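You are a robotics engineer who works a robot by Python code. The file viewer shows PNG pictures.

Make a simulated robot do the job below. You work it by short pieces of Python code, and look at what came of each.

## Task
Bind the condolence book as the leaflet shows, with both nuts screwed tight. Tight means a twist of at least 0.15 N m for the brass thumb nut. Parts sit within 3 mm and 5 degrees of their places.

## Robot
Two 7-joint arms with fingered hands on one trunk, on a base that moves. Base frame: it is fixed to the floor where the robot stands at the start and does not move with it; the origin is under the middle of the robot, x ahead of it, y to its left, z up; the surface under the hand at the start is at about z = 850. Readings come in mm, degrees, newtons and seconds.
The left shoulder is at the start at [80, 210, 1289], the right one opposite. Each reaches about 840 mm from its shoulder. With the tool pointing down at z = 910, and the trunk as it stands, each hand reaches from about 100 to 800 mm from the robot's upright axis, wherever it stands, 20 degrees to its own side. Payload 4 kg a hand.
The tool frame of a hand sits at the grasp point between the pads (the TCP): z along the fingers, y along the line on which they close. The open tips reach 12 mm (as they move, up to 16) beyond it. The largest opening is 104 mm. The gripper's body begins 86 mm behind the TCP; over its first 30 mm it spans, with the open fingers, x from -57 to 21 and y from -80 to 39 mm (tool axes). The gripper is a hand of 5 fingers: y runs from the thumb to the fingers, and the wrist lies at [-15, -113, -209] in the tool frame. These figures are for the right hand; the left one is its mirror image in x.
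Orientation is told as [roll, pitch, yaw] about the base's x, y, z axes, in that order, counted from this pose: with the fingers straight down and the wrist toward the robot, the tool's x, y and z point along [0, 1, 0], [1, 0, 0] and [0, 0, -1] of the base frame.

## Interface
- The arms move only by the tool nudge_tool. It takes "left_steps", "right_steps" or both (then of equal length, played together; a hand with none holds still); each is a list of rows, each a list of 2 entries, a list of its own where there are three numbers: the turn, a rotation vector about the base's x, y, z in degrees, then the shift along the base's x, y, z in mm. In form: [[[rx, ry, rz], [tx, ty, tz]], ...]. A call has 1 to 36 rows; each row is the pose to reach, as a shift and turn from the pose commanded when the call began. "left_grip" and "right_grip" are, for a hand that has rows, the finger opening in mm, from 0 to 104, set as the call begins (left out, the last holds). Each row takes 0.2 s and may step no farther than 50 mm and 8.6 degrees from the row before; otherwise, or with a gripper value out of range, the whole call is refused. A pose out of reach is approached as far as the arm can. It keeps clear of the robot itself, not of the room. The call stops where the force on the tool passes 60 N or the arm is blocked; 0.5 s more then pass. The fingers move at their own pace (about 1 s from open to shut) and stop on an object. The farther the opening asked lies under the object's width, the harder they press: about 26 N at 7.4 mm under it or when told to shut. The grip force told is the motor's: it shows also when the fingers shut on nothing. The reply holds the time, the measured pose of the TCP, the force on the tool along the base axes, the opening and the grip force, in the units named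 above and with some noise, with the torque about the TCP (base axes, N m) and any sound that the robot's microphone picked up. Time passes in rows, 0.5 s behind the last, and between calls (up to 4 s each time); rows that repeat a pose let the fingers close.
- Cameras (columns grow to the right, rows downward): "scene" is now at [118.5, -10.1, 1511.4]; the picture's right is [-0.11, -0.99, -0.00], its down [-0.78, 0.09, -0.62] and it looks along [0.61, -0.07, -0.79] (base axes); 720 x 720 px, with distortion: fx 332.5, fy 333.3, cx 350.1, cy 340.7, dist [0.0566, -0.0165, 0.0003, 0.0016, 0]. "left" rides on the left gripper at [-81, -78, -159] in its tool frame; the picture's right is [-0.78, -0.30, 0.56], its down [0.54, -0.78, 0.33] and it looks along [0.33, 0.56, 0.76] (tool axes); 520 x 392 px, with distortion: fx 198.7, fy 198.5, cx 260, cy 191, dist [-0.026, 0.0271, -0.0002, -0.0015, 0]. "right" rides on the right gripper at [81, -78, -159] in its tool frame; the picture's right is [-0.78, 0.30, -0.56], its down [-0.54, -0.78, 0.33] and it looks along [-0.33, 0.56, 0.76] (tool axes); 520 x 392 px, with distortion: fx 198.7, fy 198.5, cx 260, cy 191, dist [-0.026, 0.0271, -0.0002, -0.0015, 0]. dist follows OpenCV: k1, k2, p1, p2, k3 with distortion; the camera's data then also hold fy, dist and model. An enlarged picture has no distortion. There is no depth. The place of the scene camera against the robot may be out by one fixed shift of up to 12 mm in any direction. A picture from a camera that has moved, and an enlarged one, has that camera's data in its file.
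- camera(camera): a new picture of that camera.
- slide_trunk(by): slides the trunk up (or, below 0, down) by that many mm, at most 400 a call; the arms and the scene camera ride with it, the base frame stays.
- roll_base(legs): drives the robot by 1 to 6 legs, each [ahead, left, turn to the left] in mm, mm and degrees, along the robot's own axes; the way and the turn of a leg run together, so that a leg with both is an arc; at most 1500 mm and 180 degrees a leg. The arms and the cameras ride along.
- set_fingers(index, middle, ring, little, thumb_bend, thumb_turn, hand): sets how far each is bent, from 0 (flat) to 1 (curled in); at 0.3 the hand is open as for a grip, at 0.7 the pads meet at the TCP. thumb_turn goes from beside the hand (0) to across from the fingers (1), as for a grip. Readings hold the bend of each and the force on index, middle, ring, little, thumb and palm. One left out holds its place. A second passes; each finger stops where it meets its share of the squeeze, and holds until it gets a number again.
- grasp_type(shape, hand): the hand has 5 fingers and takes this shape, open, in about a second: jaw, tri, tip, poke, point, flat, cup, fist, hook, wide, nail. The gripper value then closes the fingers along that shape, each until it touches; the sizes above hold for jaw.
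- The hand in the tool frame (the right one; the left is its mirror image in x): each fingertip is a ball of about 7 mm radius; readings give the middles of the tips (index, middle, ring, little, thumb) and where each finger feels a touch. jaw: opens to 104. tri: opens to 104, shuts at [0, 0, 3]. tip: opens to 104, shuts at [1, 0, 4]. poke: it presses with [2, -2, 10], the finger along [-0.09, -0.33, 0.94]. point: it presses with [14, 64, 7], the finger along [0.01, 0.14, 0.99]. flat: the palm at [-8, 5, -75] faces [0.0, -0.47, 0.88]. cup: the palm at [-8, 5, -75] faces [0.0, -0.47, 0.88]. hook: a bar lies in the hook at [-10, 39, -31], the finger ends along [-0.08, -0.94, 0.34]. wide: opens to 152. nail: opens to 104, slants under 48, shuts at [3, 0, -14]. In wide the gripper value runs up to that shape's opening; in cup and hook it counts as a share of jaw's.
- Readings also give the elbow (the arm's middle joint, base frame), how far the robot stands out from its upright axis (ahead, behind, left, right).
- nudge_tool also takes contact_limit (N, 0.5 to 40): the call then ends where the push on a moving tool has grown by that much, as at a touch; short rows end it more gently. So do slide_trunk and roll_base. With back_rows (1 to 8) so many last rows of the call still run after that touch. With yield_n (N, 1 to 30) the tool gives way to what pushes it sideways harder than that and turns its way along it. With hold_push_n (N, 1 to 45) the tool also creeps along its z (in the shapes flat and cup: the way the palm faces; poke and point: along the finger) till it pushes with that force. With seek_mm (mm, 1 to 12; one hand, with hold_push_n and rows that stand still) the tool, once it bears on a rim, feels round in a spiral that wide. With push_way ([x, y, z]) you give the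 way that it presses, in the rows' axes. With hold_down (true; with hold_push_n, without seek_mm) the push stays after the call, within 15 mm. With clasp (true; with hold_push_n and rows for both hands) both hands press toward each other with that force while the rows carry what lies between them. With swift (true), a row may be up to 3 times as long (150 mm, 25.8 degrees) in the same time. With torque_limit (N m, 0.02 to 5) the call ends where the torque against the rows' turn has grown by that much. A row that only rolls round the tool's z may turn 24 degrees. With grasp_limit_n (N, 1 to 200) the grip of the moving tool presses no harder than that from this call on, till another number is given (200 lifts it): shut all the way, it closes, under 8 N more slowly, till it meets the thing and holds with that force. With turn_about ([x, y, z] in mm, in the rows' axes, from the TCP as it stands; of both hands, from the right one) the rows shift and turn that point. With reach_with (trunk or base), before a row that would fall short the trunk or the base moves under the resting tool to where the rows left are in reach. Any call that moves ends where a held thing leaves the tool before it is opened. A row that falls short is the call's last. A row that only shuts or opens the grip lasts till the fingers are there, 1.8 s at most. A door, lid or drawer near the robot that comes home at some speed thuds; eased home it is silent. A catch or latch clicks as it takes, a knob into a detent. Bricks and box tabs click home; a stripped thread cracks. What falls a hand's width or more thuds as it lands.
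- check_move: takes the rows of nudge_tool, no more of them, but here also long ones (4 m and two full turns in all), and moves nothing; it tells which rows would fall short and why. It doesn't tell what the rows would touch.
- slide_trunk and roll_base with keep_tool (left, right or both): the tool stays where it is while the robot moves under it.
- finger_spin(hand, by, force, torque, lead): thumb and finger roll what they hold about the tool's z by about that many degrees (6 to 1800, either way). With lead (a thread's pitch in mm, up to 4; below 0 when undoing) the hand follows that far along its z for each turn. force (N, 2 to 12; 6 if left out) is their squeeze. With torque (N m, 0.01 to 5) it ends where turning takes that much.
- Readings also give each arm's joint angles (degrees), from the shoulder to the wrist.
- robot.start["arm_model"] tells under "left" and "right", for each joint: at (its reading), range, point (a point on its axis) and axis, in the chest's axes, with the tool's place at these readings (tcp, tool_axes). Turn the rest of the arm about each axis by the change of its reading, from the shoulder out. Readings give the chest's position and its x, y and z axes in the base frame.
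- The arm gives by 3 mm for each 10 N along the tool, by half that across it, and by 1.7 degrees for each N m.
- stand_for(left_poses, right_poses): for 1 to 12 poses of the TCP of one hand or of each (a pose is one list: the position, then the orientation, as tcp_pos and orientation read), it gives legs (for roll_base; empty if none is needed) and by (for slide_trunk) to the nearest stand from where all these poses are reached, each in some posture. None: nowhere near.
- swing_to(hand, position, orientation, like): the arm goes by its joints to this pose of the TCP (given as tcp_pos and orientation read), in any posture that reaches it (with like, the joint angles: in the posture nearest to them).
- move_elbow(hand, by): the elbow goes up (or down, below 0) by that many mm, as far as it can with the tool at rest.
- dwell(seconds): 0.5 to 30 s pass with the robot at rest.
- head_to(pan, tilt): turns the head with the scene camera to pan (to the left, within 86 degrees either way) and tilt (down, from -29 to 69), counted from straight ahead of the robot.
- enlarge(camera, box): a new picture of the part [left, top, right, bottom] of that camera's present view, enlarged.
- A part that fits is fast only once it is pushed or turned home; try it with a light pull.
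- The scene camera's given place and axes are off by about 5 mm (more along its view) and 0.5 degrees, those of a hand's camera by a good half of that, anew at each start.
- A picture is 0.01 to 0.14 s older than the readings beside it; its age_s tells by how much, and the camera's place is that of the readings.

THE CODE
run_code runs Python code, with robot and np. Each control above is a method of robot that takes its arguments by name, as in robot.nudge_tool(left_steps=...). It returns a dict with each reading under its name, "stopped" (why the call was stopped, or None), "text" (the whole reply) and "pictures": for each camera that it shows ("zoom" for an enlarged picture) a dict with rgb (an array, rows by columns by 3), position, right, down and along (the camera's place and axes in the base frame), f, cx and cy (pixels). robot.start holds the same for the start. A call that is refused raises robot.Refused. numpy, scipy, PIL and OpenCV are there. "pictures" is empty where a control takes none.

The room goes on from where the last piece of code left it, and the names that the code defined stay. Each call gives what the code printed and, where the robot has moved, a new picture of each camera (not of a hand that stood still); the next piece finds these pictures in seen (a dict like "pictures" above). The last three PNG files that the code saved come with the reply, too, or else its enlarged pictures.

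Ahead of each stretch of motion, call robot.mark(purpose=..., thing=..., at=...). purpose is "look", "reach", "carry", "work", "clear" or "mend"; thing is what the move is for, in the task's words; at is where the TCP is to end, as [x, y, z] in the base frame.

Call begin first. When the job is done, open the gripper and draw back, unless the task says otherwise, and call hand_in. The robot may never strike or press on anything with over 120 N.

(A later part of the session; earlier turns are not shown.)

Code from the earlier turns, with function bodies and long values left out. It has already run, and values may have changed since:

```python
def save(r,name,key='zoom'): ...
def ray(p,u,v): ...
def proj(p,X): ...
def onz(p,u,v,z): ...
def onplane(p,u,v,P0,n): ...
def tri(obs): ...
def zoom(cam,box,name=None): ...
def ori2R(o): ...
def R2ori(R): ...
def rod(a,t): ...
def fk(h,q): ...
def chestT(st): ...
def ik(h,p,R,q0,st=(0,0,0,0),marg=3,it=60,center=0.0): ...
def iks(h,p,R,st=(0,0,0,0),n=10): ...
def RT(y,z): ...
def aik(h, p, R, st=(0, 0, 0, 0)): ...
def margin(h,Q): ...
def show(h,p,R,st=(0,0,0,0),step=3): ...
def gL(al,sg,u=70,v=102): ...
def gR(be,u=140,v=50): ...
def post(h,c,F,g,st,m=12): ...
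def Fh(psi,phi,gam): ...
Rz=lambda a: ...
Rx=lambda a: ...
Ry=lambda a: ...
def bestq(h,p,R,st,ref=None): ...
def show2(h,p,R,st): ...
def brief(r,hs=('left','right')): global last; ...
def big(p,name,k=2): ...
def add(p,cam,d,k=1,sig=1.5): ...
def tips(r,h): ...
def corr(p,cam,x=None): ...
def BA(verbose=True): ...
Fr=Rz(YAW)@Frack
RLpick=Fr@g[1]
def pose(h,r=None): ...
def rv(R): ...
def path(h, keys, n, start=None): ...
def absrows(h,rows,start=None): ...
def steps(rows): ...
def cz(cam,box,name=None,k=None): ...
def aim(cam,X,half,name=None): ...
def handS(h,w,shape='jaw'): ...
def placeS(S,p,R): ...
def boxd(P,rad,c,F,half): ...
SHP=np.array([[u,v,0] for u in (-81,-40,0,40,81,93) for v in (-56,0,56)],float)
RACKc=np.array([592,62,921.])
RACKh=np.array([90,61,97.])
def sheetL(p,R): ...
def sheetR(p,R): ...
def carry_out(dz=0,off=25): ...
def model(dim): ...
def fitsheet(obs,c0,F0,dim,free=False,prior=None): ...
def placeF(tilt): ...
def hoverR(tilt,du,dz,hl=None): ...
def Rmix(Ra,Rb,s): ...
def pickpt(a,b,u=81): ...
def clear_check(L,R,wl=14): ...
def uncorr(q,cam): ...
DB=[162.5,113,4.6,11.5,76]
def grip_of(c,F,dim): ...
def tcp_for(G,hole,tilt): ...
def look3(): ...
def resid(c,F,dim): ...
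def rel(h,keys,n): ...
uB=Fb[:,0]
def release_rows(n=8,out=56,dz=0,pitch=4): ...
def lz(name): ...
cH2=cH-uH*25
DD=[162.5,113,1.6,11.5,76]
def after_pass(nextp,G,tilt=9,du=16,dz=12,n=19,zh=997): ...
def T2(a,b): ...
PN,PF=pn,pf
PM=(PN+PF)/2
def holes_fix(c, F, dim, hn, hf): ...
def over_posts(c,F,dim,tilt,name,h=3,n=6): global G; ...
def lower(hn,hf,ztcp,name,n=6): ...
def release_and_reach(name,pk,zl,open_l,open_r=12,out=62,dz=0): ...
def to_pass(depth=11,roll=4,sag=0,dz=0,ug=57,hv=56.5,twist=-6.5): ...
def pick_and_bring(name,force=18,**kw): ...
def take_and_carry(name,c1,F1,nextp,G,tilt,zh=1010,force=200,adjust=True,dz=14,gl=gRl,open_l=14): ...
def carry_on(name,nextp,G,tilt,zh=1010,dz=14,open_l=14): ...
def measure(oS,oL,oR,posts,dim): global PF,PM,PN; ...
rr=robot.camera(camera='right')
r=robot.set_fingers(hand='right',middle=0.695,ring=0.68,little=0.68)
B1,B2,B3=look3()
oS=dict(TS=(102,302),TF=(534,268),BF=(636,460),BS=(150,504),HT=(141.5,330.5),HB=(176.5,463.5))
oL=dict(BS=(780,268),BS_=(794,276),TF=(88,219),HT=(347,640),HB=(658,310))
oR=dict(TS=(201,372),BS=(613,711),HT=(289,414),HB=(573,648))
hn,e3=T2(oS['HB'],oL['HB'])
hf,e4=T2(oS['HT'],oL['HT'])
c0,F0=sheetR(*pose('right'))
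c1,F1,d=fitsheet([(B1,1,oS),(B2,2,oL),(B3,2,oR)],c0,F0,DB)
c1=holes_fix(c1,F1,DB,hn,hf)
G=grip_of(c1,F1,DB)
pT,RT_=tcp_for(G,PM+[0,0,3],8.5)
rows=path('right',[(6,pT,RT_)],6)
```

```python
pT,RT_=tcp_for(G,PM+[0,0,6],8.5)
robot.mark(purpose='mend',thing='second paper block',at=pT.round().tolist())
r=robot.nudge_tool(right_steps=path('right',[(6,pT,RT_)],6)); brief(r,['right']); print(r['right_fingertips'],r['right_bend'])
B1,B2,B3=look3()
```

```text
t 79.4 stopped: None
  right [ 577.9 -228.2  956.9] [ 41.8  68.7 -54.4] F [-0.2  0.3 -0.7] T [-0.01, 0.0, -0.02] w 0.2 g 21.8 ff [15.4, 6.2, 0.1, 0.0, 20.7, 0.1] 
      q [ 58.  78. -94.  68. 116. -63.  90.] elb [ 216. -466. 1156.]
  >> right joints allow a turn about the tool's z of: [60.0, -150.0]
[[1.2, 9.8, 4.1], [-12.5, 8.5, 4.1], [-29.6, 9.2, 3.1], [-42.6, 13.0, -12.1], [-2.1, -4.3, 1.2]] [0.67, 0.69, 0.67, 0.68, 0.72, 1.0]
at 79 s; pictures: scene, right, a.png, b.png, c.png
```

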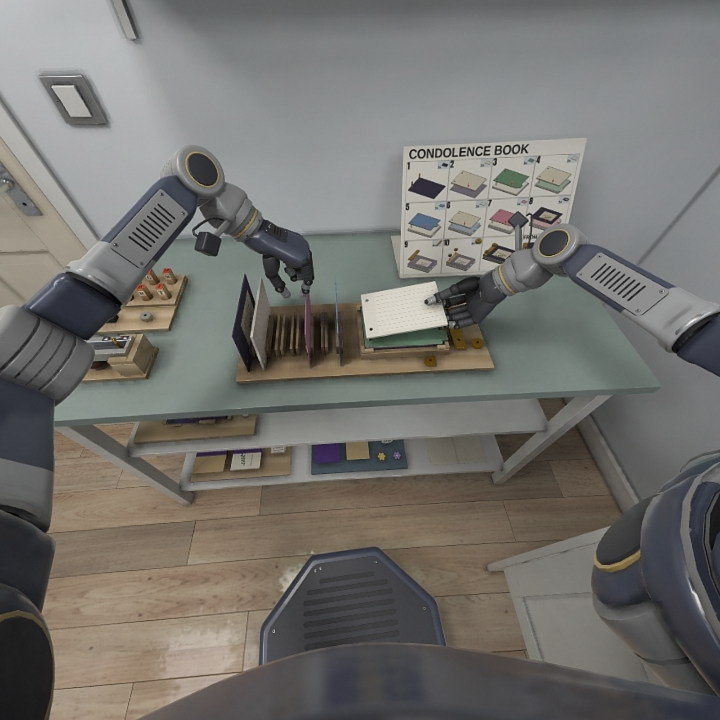

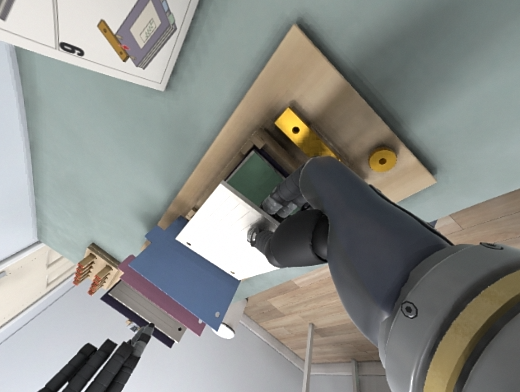

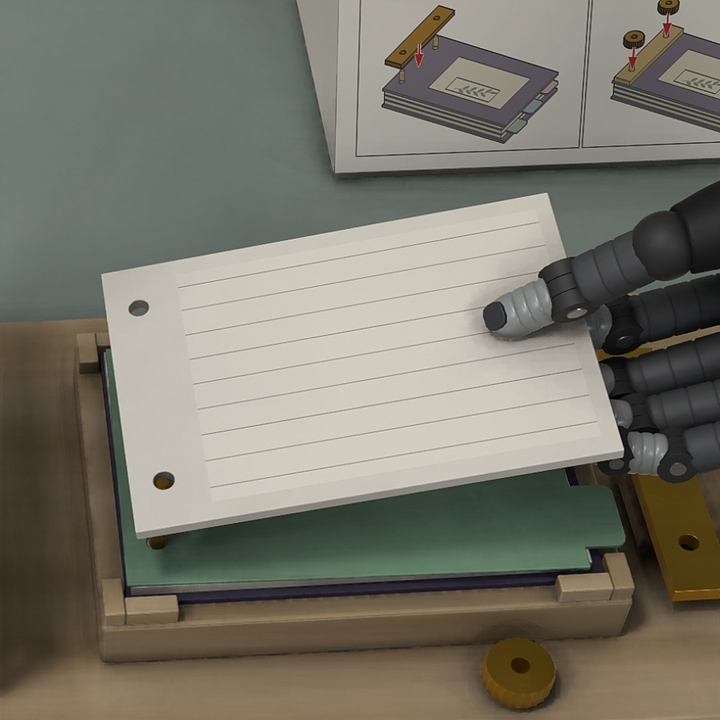

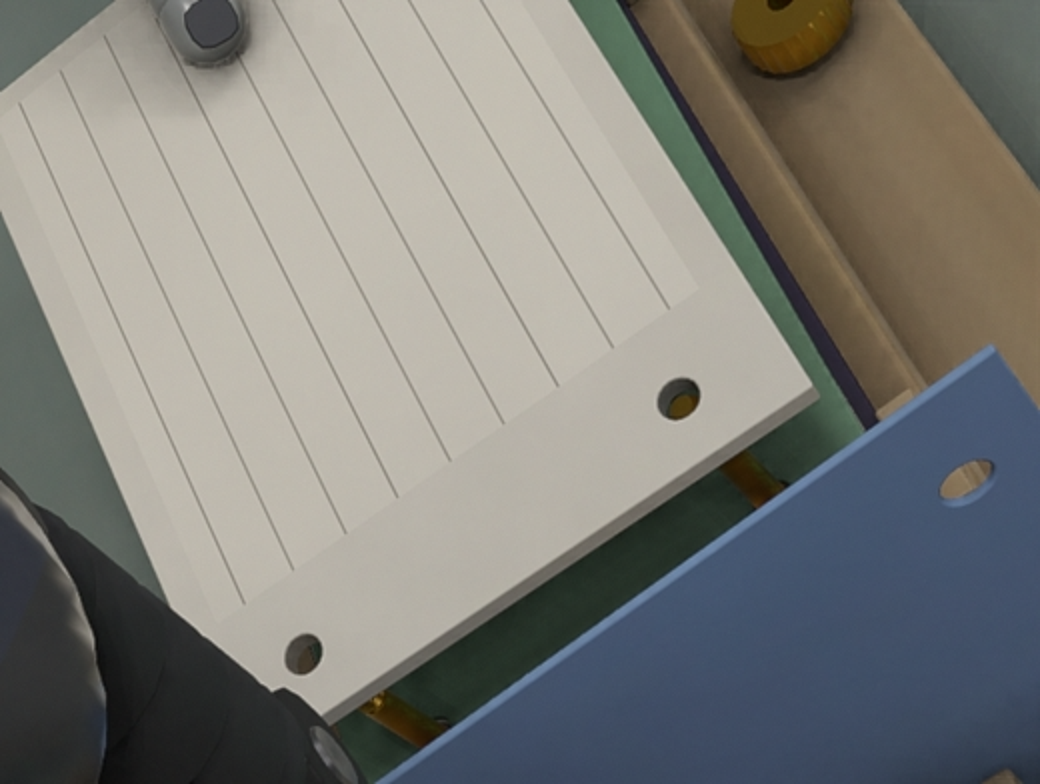

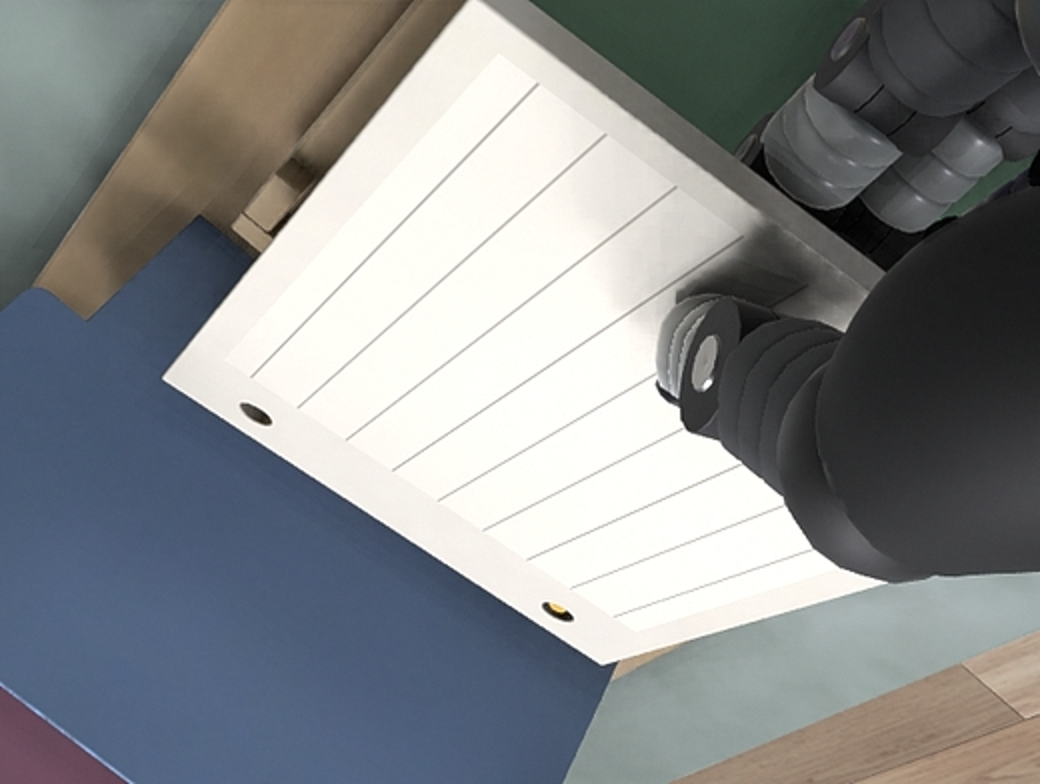

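```python
oS=dict(TS=(102,274),TF=(546,193),BF=(624,452),BS=(137,532),HT=(139,308),HB=(163.5,480.5))
oL=dict(BS=(810,386),BS_=(820,397),HT=(303,653),HB=(679,399))
oR=dict(TS=(163,378),BS=(603,665),HT=(256,413),HB=(558,612))
hn,e3=T2(oS['HB'],oL['HB']); hf,e4=T2(oS['HT'],oL['HT']); print(hn-PN,hf-PF,e3,e4)
c0,F0=sheetR(*pose('right'))
c1,F1,d=fitsheet([(B1,1,oS),(B2,2,oL),(B3,2,oR)],c0,F0,DB); c1=holes_fix(c1,F1,DB,hn,hf); resid(c1,F1,DB)
G=grip_of(c1,F1,DB)
k1=tcp_for(G,PM+[0,0,-1],9); k2=tcp_for(G,PM+[0,0,-14],9); print(k1[0],k2[0],rv(k1[1]@pose('right')[1].T))
P,rad=placeS(handS('right',6),*k2); print((P[:,2]-rad).min())
```

```text
[-0.9 -0.6  1.3] [-1.2  1.3  9.1] [1.1, 1.1] [0.9, 0.9]
fit rms 1.96 shift(local) [-0.9 -2.8  3. ] rot(local) [-7.6  7.   4.5] dim [162.5 113.    4.6  11.5  76. ]
fix [ 0.7 -0.4 -0.9]
near hole - tip [-0.3 -1.5 -3.4]  far hole - tip [-1.   0.6  4.8]  rot [ 5.7 -9.5  1.3]
[ 577.5 -228.   953.8] [ 577.5 -228.   940.8] [ 0.9  5.5 -1.8]
899.0425850288129
at 79 s; pictures: none, as the robot has not moved
```

```python
k1=tcp_for(G,PM+[0,0,-2.5],9); k2=tcp_for(G,PM+[0,0,-15],9)
robot.mark(purpose='carry',thing='second paper block',at=k2[0].round().tolist())
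r=robot.nudge_tool(right_steps=path('right',[(4,*k1),(8,*k2)],8),contact_limit=3); brief(r,['right']); print(r['right_fingertips'],r['right_bend'])
B1,B2,B3=look3()
```

```text
t 81.5 stopped: None
  right [ 577.  -226.5  939.7] [ 28.3  72.  -69. ] F [ 0.3 -1.5  0. ] T [0.01, 0.02, 0.0] w 0.2 g 21.3 ff [15.1, 6.7, 0.0, 0.0, 21.3, 0.1] 
      q [ 56.  77. -94.  65. 116. -66.  92.] elb [ 229. -463. 1148.]
  >> right joints allow a turn about the tool's z of: [60.0, -150.0]
[[1.2, 9.8, 4.1], [-13.0, 8.4, 3.0], [-28.6, 7.5, 2.9], [-42.6, 13.0, -12.1], [-1.0, -3.8, 1.8]] [0.67, 0.7, 0.67, 0.68, 0.72, 1.0]
at 82 s; pictures: scene, right, a.png, b.png, c.png
```

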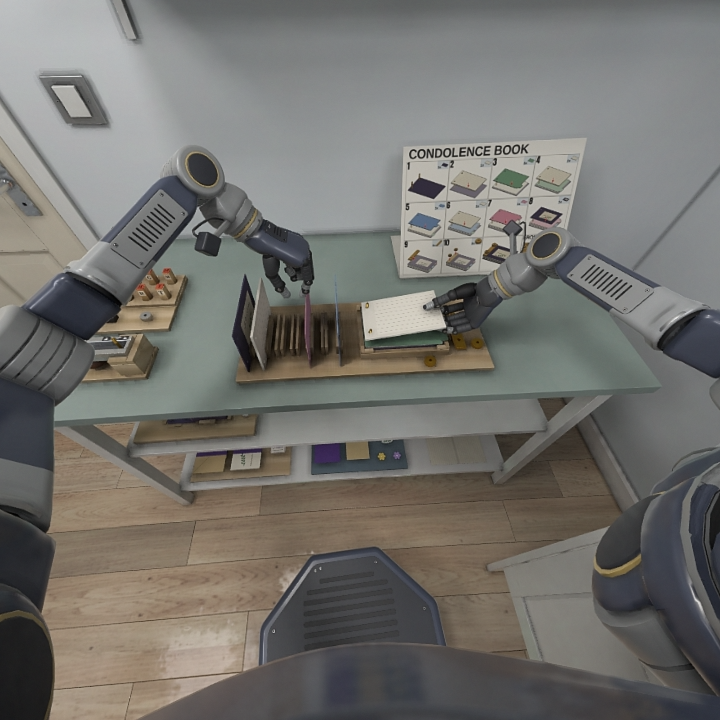

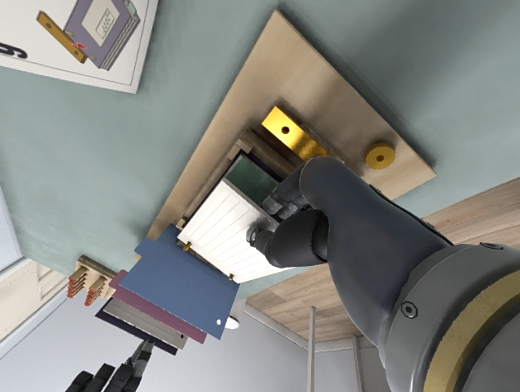

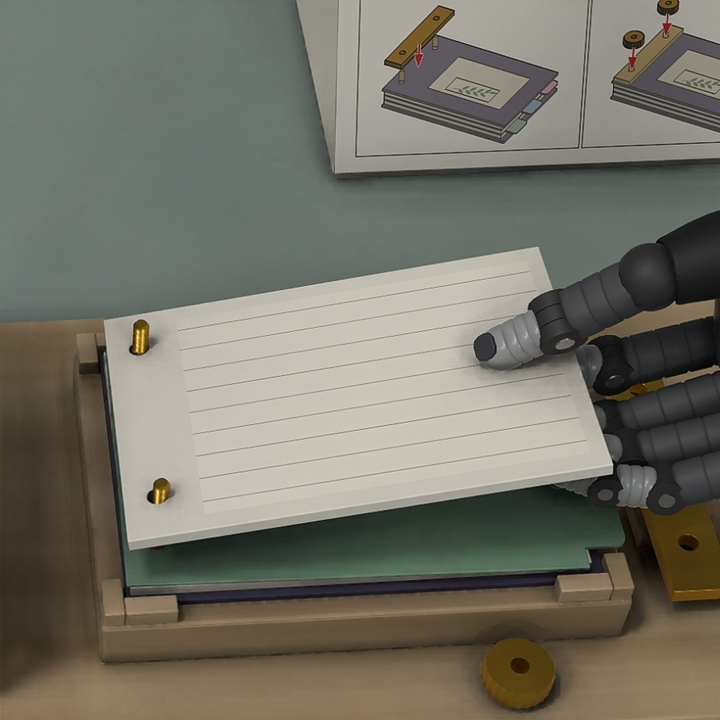

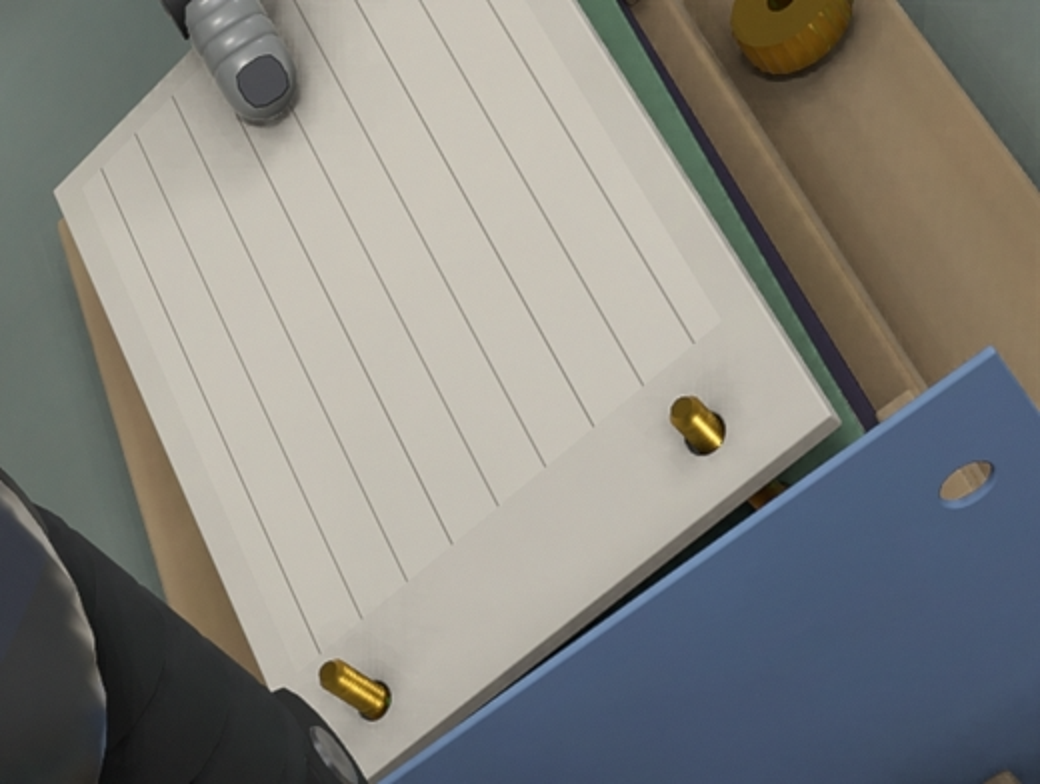

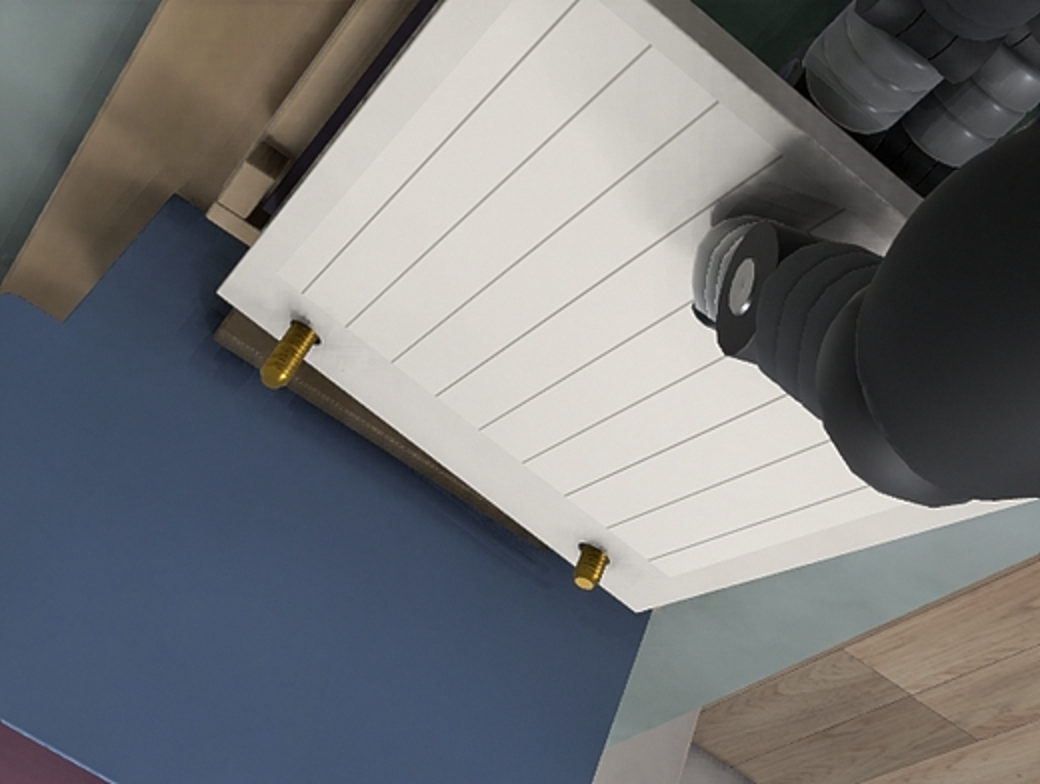

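```python
def release_and_reach(name,pk,zl,open_l,open_r=12,out=58,dz=0,n=10):
    p0,Rr=pose('right'); R=path('right',[(2,p0,Rr),(8,p0+uB*out+[0,0,dz],Rr)],n)
    L=path('left',[(6,[pk[0],pk[1],max(zl+30,995)],RLpick),(n,[pk[0],pk[1],zl],RLpick)],n)
    robot.mark(purpose='clear',thing=name,at=(p0+uB*out+[0,0,dz]).round().tolist())
    r=robot.nudge_tool(right_steps=R,right_grip=open_r,left_steps=L,left_grip=open_l); brief(r)
    aim('scene',PM+[0,-75,-15],60,'a.png'); aim('scene',[pk[0],pk[1],975],45,'b.png'); aim('right',PM+[0,-70,-25],90,'c.png')
release_and_reach('second paper block',[584,-34.5],964,16)
```

```text
t 83.8 stopped: None
  left [585.3 -34.3 963.9] [  0.2   0.3 -93.1] F [-1.2 -0.4 -0.1] T [0.0, 0.01, -0.01] w 13.3 g 0.0 ff [0.0, 0.1, 0.0, 0.1, 0.1, 0.0] 
      q [  6.  76. -67.  45.  95. -76. -61.] elb [ 364.  263. 1135.]
  right [ 574.1 -285.4  938.9] [ 28.4  71.9 -68.8] F [ 0.3  0.  -0.1] T [-0.03, 0.02, 0.01] w 11.8 g 0.0 ff [0.0, 0.0, 0.0, 0.0, 0.0, 0.1] 
      q [ 58.  77. -93.  57. 119. -72.  84.] elb [ 217. -468. 1151.]
  >> left joints allow a turn about the tool's z of: [30.0, -180.0]
  >> right joints allow a turn about the tool's z of: [40.0, -130.0]
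at 84 s; pictures: scene, right, left, a.png, b.png, c.png
```

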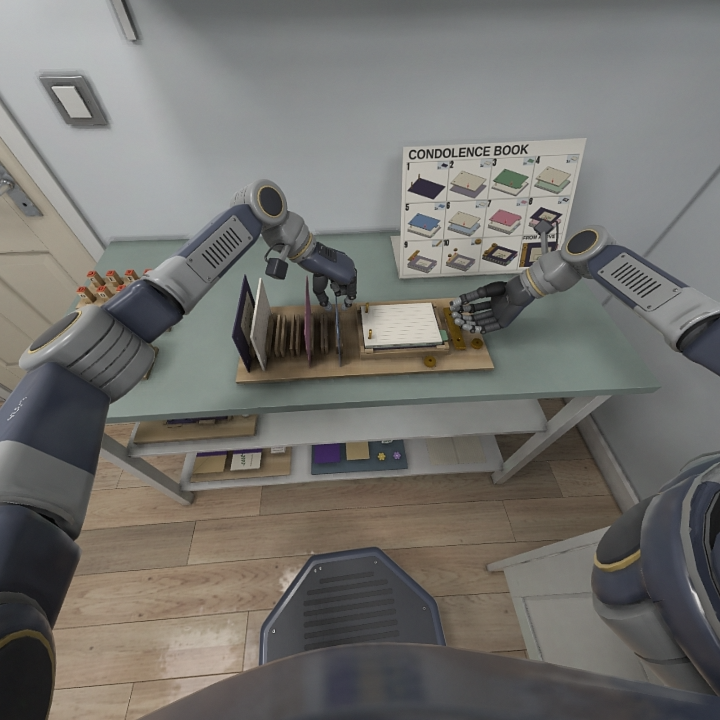

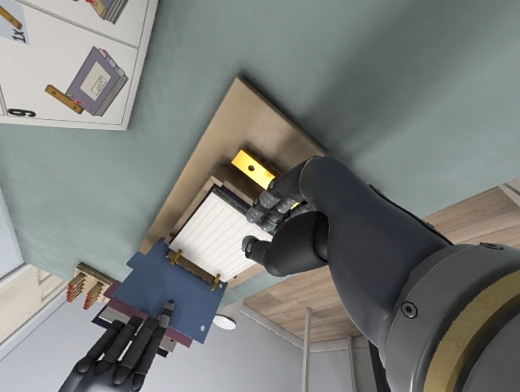

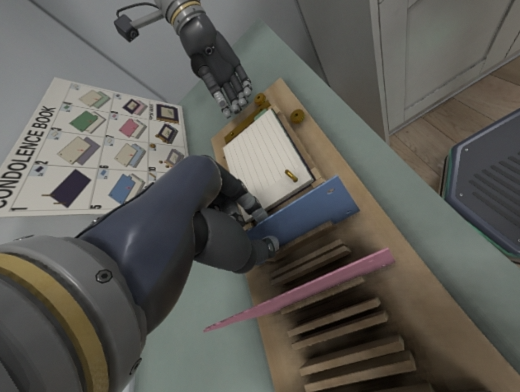

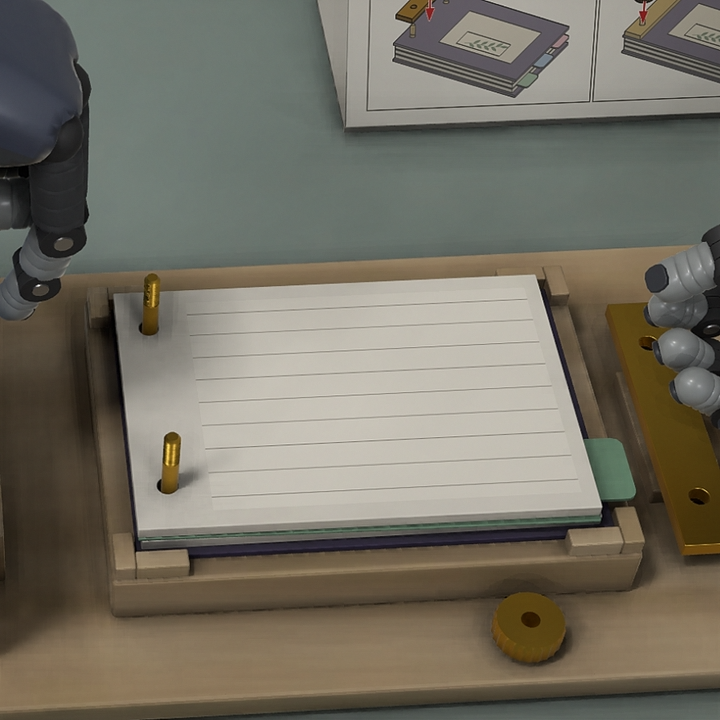

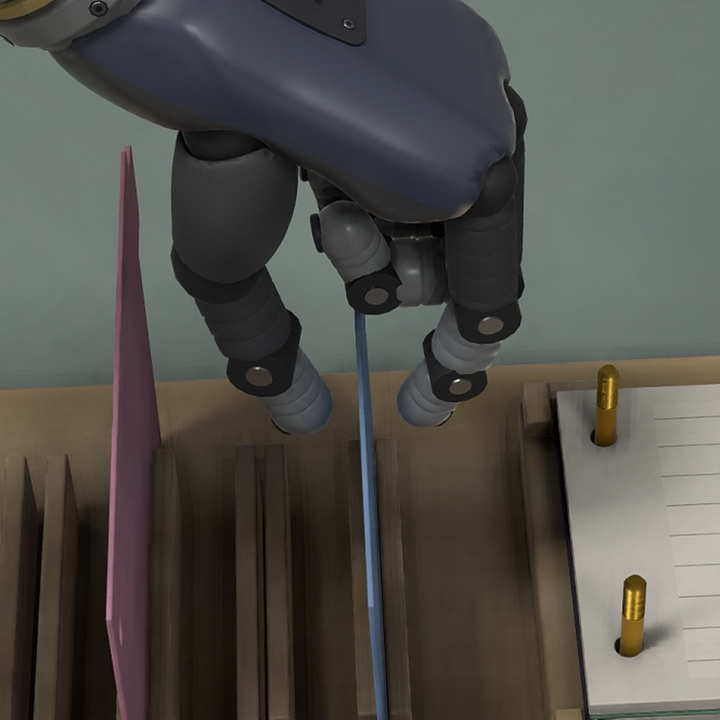

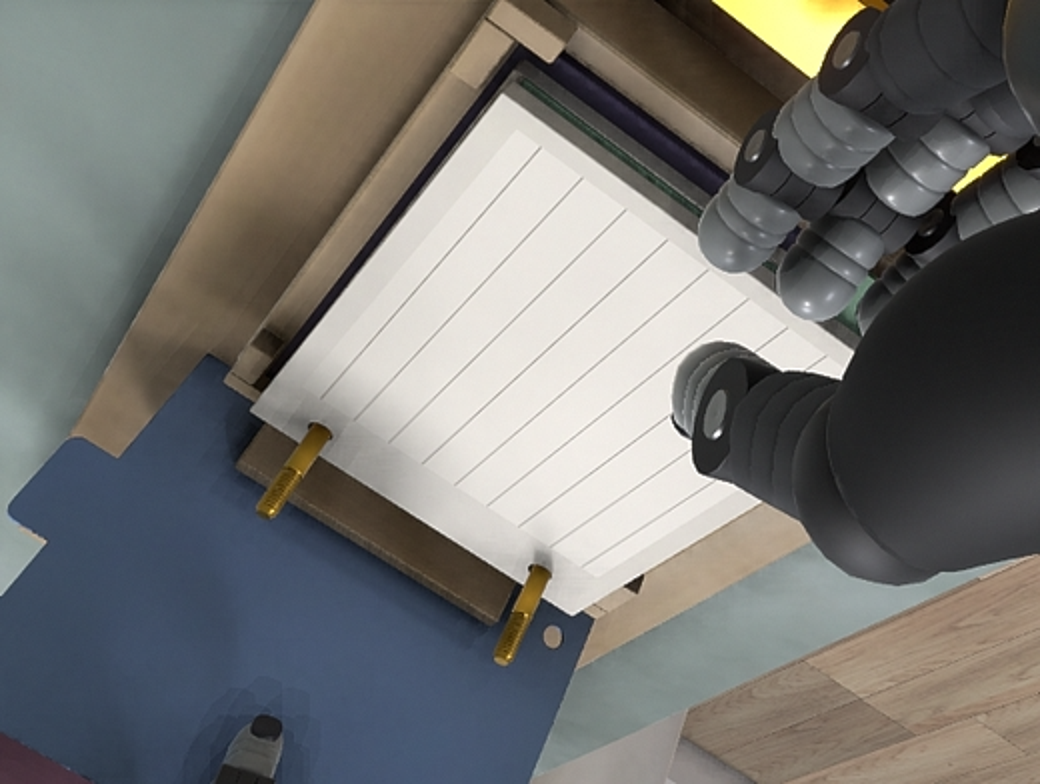

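```python
B1,B3=pick_and_bring('blue divider',force=18,depth=12.5,sag=1,roll=2,twist=-7)
```

```text
t 84.7 stopped: None
  left [585.3 -34.2 964.1] [  0.2   0.3 -93.1] F [ 0.7  0.  -0.2] T [0.0, 0.02, 0.01] w 0.0 g 18.2 ff [7.6, 0.0, 0.0, 0.1, 7.5, 0.0] 
      q [  6.  76. -67.  45.  95. -76. -61.] elb [ 364.  263. 1135.]
  >> left joints allow a turn about the tool's z of: [30.0, -180.0]
weak grip
Traceback (most recent call last):
  File "code55", line 2, in <module>
    B1,B3=pick_and_bring('blue divider',force=18,depth=12.5,sag=1,roll=2,twist=-7)
    ^^^^^
TypeError: cannot unpack non-iterable NoneType object
at 85 s; pictures: scene, left
```

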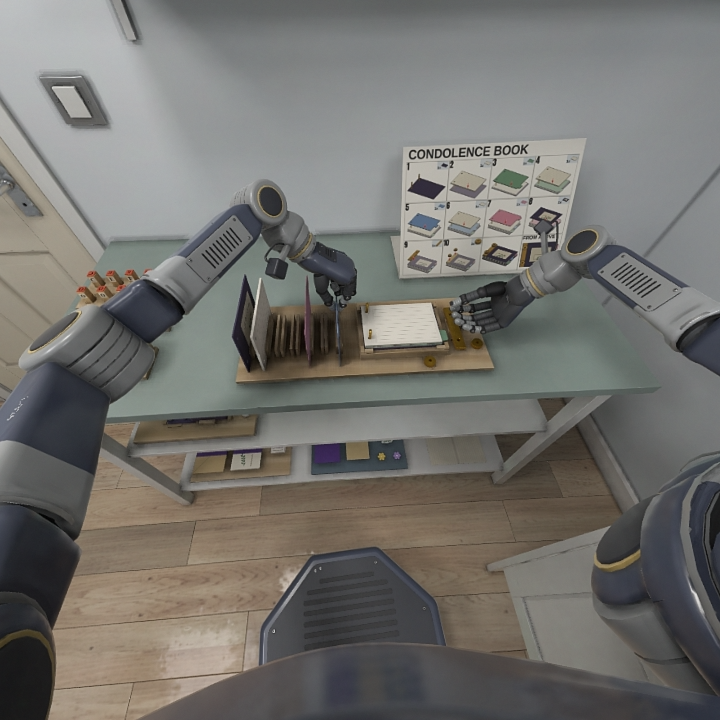

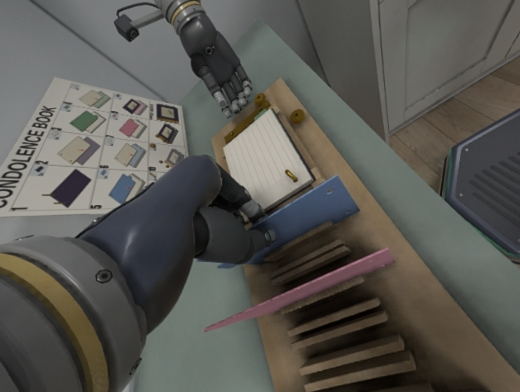

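```python
def bring(name,**kw):
    L,R,pL,pR=to_pass(**kw)
    robot.mark(purpose='carry',thing=name,at=pL.round().tolist())
    r=robot.nudge_tool(left_steps=L,right_steps=R,right_grip=36); brief(r)
    return aim('scene',cH2,100,'a.png'),aim('right',pR,80,'c.png')
def pick_and_bring(name,force=18,**kw):
    robot.mark(purpose='reach',thing=name,at=pose('left')[0].round().tolist())
    r=robot.nudge_tool(left_steps=[[[0,0,0],[0,0,0]]],left_grip=0,grasp_limit_n=force); brief(r,['left'])
    if min(r['left_finger forces'][0],r['left_finger forces'][4])<4: print('weak grip'); return None,None
    return bring(name,**kw)
B1,B3=bring('blue divider',depth=12.5,sag=1,roll=2,twist=-7)
```

```text
[[228 227 226 224 222 219 215 211 205 192 171 150 129 109  91  73  57  44  34  26  19  17  17  17  17]
 [-11 -11 -11 -11 -11 -11   4  14  16  17  19  24  34  45  59  74  89 105 112 118 121 121 121 121 121]] (np.float64(29.0), np.float64(7.1)) (np.float64(18.5), np.float64(6.8))
t 90.1 stopped: None
  left [ 398.7  -27.  1087.2] [  -0.2  -40.  -130.1] F [-0.6  0.4 -0.1] T [0.04, -0.01, -0.02] w 0.0 g 17.8 ff [16.6, 0.0, 0.0, 0.0, 16.7, 0.1] 
      q [  16.   62.  -52.   67.  127. -100.  -73.] elb [ 322.  298. 1066.]
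  right [ 421.7  -85.9 1063.7] [85.2 36.7 41.6] F [-0.4 -0.1 -1.2] T [0.02, -0.01, -0.01] w 35.1 g 0.1 ff [0.1, 0.1, 0.0, 0.0, 0.0, 0.1] 
      q [ 53.  66. -79.  81. 128. -82.  39.] elb [ 230. -440. 1097.]
  >> left joints allow a turn about the tool's z of: [50.0, -260.0]
  >> right joints allow a turn about the tool's z of: [90.0, -110.0]
at 90 s; pictures: scene, right, left, a.png, c.png
```

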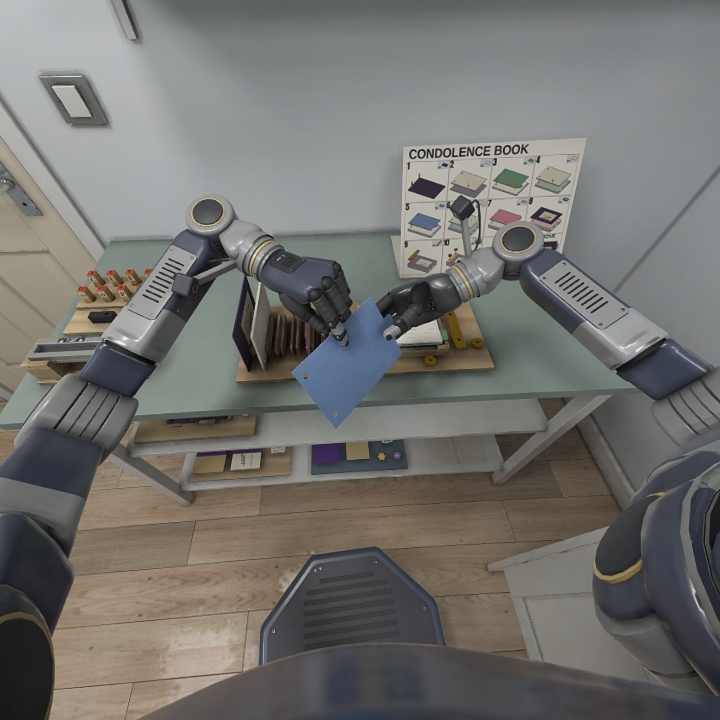

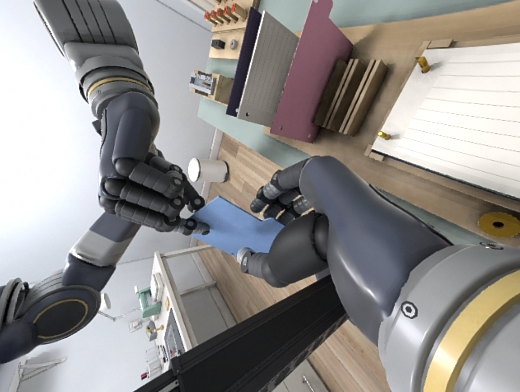

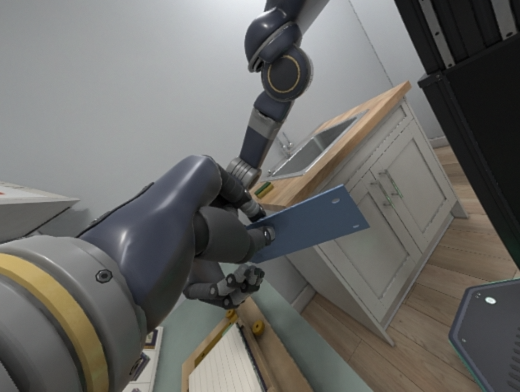

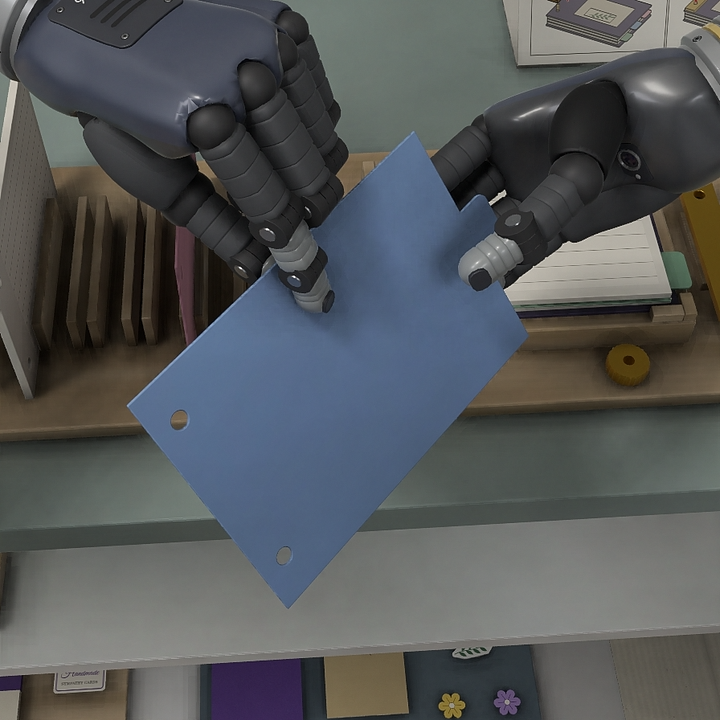

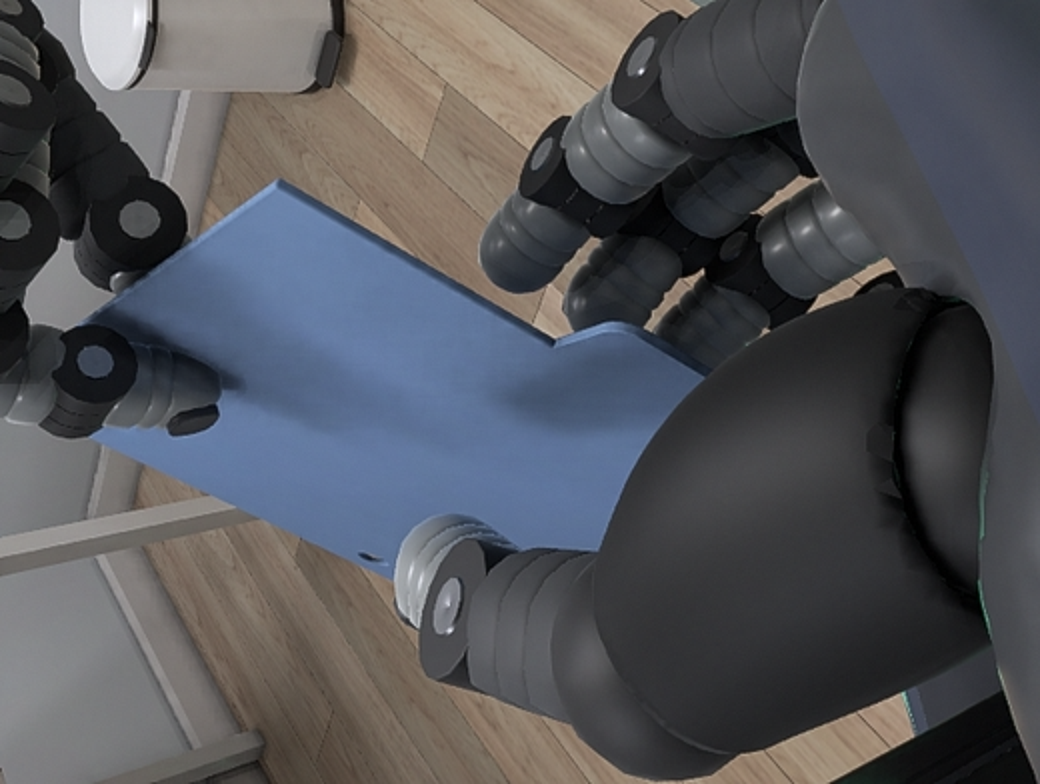

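```python
c0,F0=sheetR(*pose('right')); SL=corr(seen['left'],'left')
c1,F1,_=fitsheet([(B1,1,dict(TS=(127,406),TF=(414,132),BF=(528,335),BS=(288,608),HT=(179,420),HB=(284.5,555.5))),(B3,2,dict(TF=(277,186),HB=(372,558))),(SL,1,dict(TS=(343,184),BS_=(370,224.5)))],c0,F0,DD)
print('TCP in sheet',(pose('right')[0]-c1)@F1,'left',(pose('left')[0]-c1)@F1, last['right_bend'])
def close_right(name):
    robot.mark(purpose='reach',thing=name,at=pose('right')[0].round().tolist())
    r=robot.set_fingers(hand='right',index=0.71,middle=0.705,ring=0.68,little=0.68,thumb_bend=0.78); brief(r); print(r['right_fingertips'],r['right_bend'],r.get('right_touch'))
close_right('blue divider')
```

```text
fit rms 1.45 shift(local) [-1.6 -1.8 -4.3] rot(local) [ 1.6 -2.5 -0. ] dim [162.5 113.    1.6  11.5  76. ]
TCP in sheet [58.7  5.9  1.5] left [ 2.1 42.6 -0.5] [0.56, 0.57, 0.56, 0.56, 0.57, 1.0]
t 92.0 stopped: None
  left [ 398.6  -27.4 1087.1] [  -0.2  -40.  -130.1] F [ 0.2  0.3 -0.3] T [0.0, 0.02, -0.02] w 0.0 g 17.9 ff [17.1, 0.0, 0.1, 0.0, 16.7, 0.0] 
      q [  16.   62.  -52.   67.  127. -100.  -73.] elb [ 321.  297. 1064.]
  right [ 422.3  -86.6 1061.6] [85.  36.6 41.6] F [-0.7  1.   0.4] T [-0.02, -0.02, -0.02] w 0.0 g 12.6 ff [8.0, 4.8, 0.1, 0.0, 12.3, 0.0] 
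      q [ 53.  66. -79.  81. 128. -82.  39.] elb [ 228. -440. 1094.]
[[5.7, 11.5, 4.8], [-11.8, 8.5, 5.9], [-28.0, 10.6, -0.1], [-41.8, 12.3, -11.9], [1.9, -0.1, 0.0]] [0.65, 0.68, 0.67, 0.68, 0.74, 1.0] [[7.2, 6.6, 5.1], [-10.9, 2.8, 4.8], None, None, [1.0, 5.1, 0.9]]
at 92 s; pictures: scene, right
```

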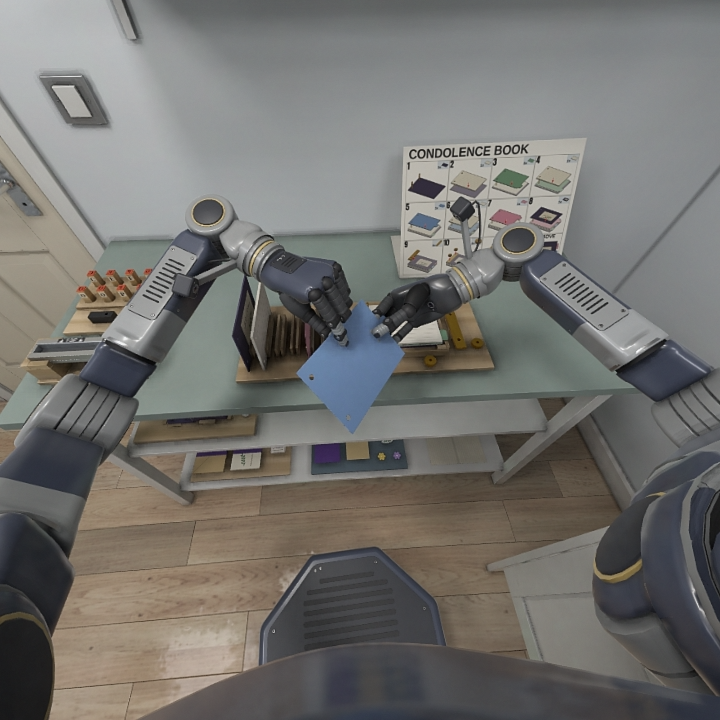

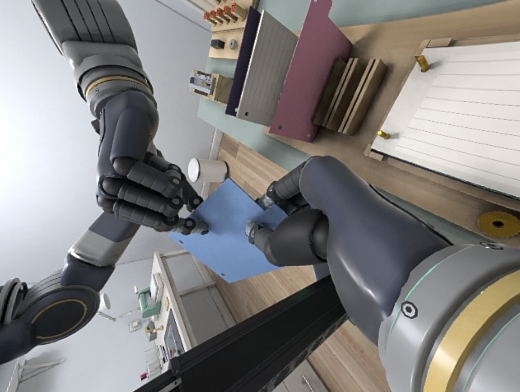

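```python
B1=aim('scene',cH2,100,'a.png'); B3=cz('right',[160,165,310,295],'c.png')
```

```text
at 92 s; pictures: a.png, c.png
```

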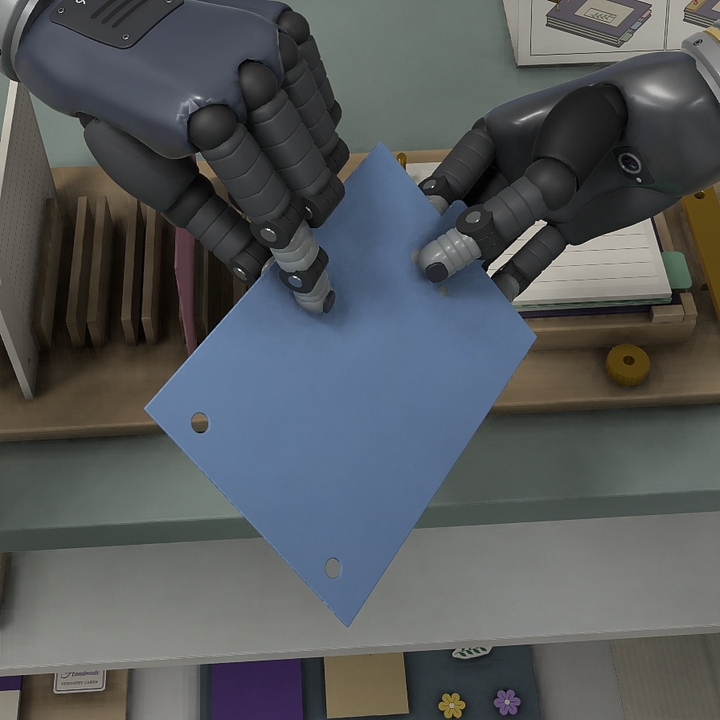

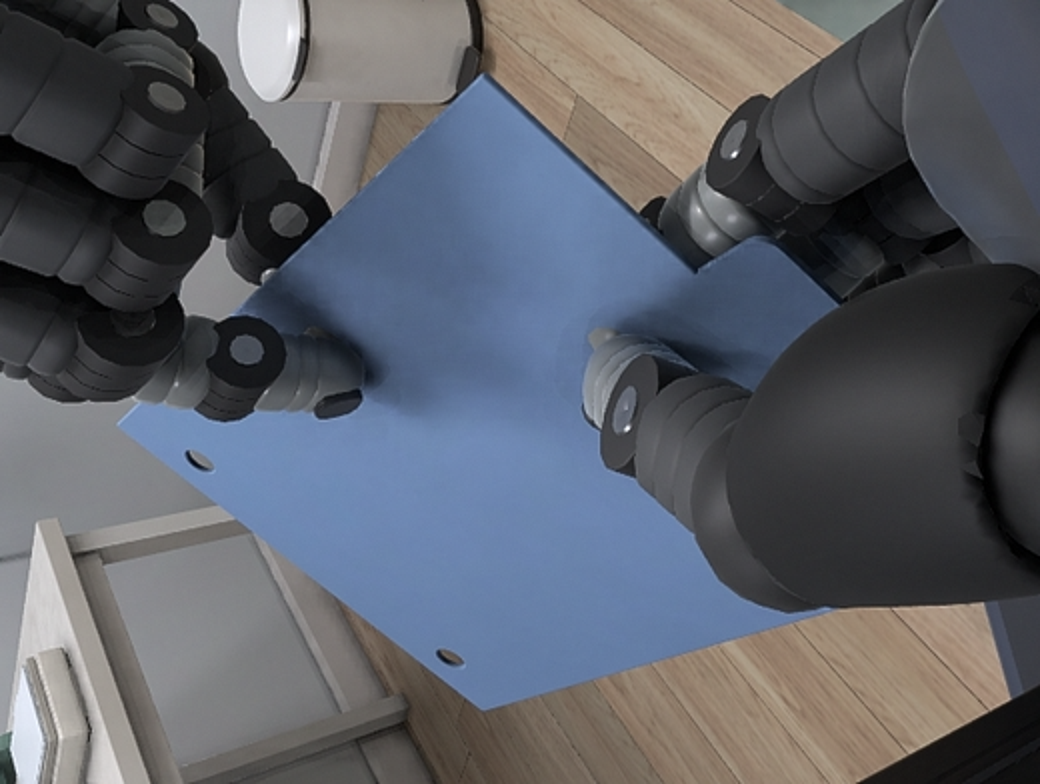

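```python
c0,F0=sheetR(*pose('right'))
c1,F1,_=fitsheet([(B1,1,dict(TS=(144,409),TF=(380,142),BF=(537,338),BS=(348,627),HT=(199.5,422.5),HB=(333,567.5))),(B3,2,dict(TS=(117,424),TF=(482,77),BS=(483,711),HT=(200,461),HB=(451,659)))],c0,F0,DD)
G=grip_of(c1,F1,DD)
L,R,pT=after_pass(np.array([590,75]),G,tilt=9,dz=18,zh=1012,du=18); print(pT,R2ori(absrows('right',R)[-1][1]),steps(L),steps(R)); ck=robot.check_move(left_steps=L,right_steps=R)['text']; print(ck)
out=[]
for (p,Rl),(p2,R2) in zip(absrows('left',L),absrows('right',R)):
    F=R2@G[1]; c=p2+R2@G[0]+F[:,0]*69.7; Pl,rl=placeS(handS('left',20,'tip'),p,Rl)
    out.append([boxd(Pl,rl,c,F,np.array([81,56,1])),boxd(SHP@F.T+c,3,RACKc,Fr,RACKh),(SHP@F.T+c)[:,2].min()])
print(np.array(out).T.round().astype(int))
```

```text
fit rms 1.23 shift(local) [-2.3  0.1  5.9] rot(local) [-11.9   9.9  -0.1] dim [162.5 113.    1.6  11.5  76. ]
[ 579.  -247.9  971. ] [ 31.7  67.7 -60.4] (np.float64(21.9), np.float64(6.2)) (np.float64(25.7), np.float64(7.0))
every row is in reach
left fingertips at the last pose, as now bent (base frame): [[588.0, 71.0, 1008.0], [599.0, 76.0, 1071.0], [615.0, 78.0, 1079.0], [627.0, 79.0, 1083.0], [588.0, 81.0, 1009.0]]
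right fingertips at the last pose, as now bent (base frame): [[588.0, -247.0, 962.0], [569.0, -245.0, 960.0], [554.0, -252.0, 956.0], [540.0, -263.0, 957.0], [581.0, -248.0, 973.0]]
[[   7    4    3   14   21   27   35   49   74   99  117  130  142  153  160  165  168  170  170]
 [ 112  112  112  113  115  111  105   95   82   67   60   54   49   49   54   61   67   71   72]
 [1016 1016 1016 1016 1015 1014 1013 1012 1011 1010 1008 1003  994  983  972  961  952  945  943]]
at 92 s; pictures: scene
```

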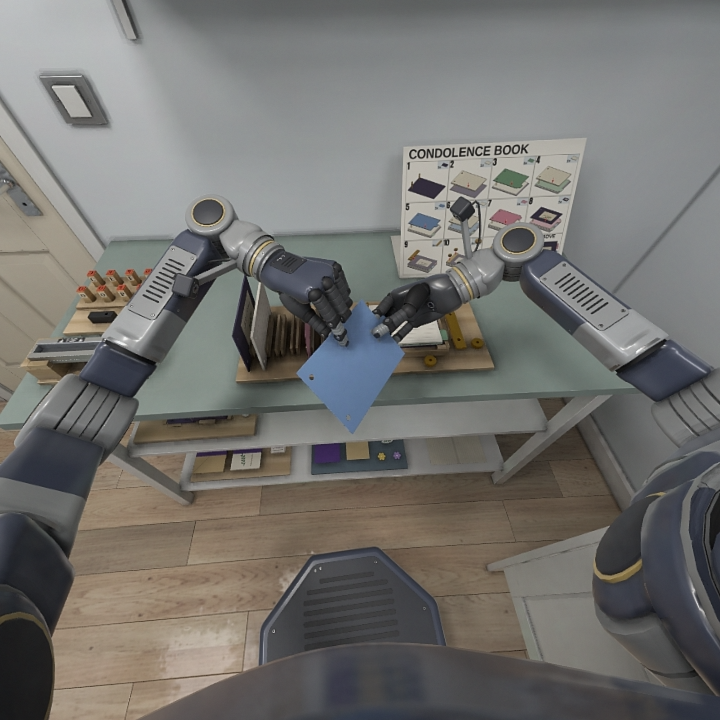

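```python
robot.mark(purpose='carry',thing='blue divider',at=pT.round().tolist())
r=robot.nudge_tool(left_steps=L,right_steps=R,left_grip=20); brief(r); print(r['right_fingertips'],r['right_bend'])
B1,B2,B3=look3()
```

```text
t 97.8 stopped: None
  left [ 589.5   74.2 1013.2] [  0.4  -0.3 -93.4] F [ 0.  -0.6 -0.3] T [0.0, -0.04, 0.0] w 20.5 g 0.0 ff [0.1, 0.0, 0.0, 0.0, 0.0, 0.0] 
      q [ 20.  78. -63.  50.  98. -87. -66.] elb [ 346.  329. 1149.]
  right [ 578.8 -246.5  972.3] [ 31.1  67.5 -60.7] F [-0.2 -0.1  0. ] T [-0.01, -0.03, 0.0] w 0.0 g 13.8 ff [9.4, 5.0, 0.1, 0.0, 13.9, 0.1] 
      q [ 55.  82. -93.  62. 118. -71.  86.] elb [ 234. -465. 1179.]
  >> left joints allow a turn about the tool's z of: [40.0, -200.0]
  >> right joints allow a turn about the tool's z of: [50.0, -140.0]
[[5.5, 13.2, 5.5], [-12.2, 9.7, 6.2], [-28.6, 9.4, 0.4], [-41.8, 12.3, -11.9], [1.8, 2.2, -0.1]] [0.63, 0.67, 0.68, 0.68, 0.73, 1.0]
at 98 s; pictures: scene, right, left, a.png, b.png, c.png
```

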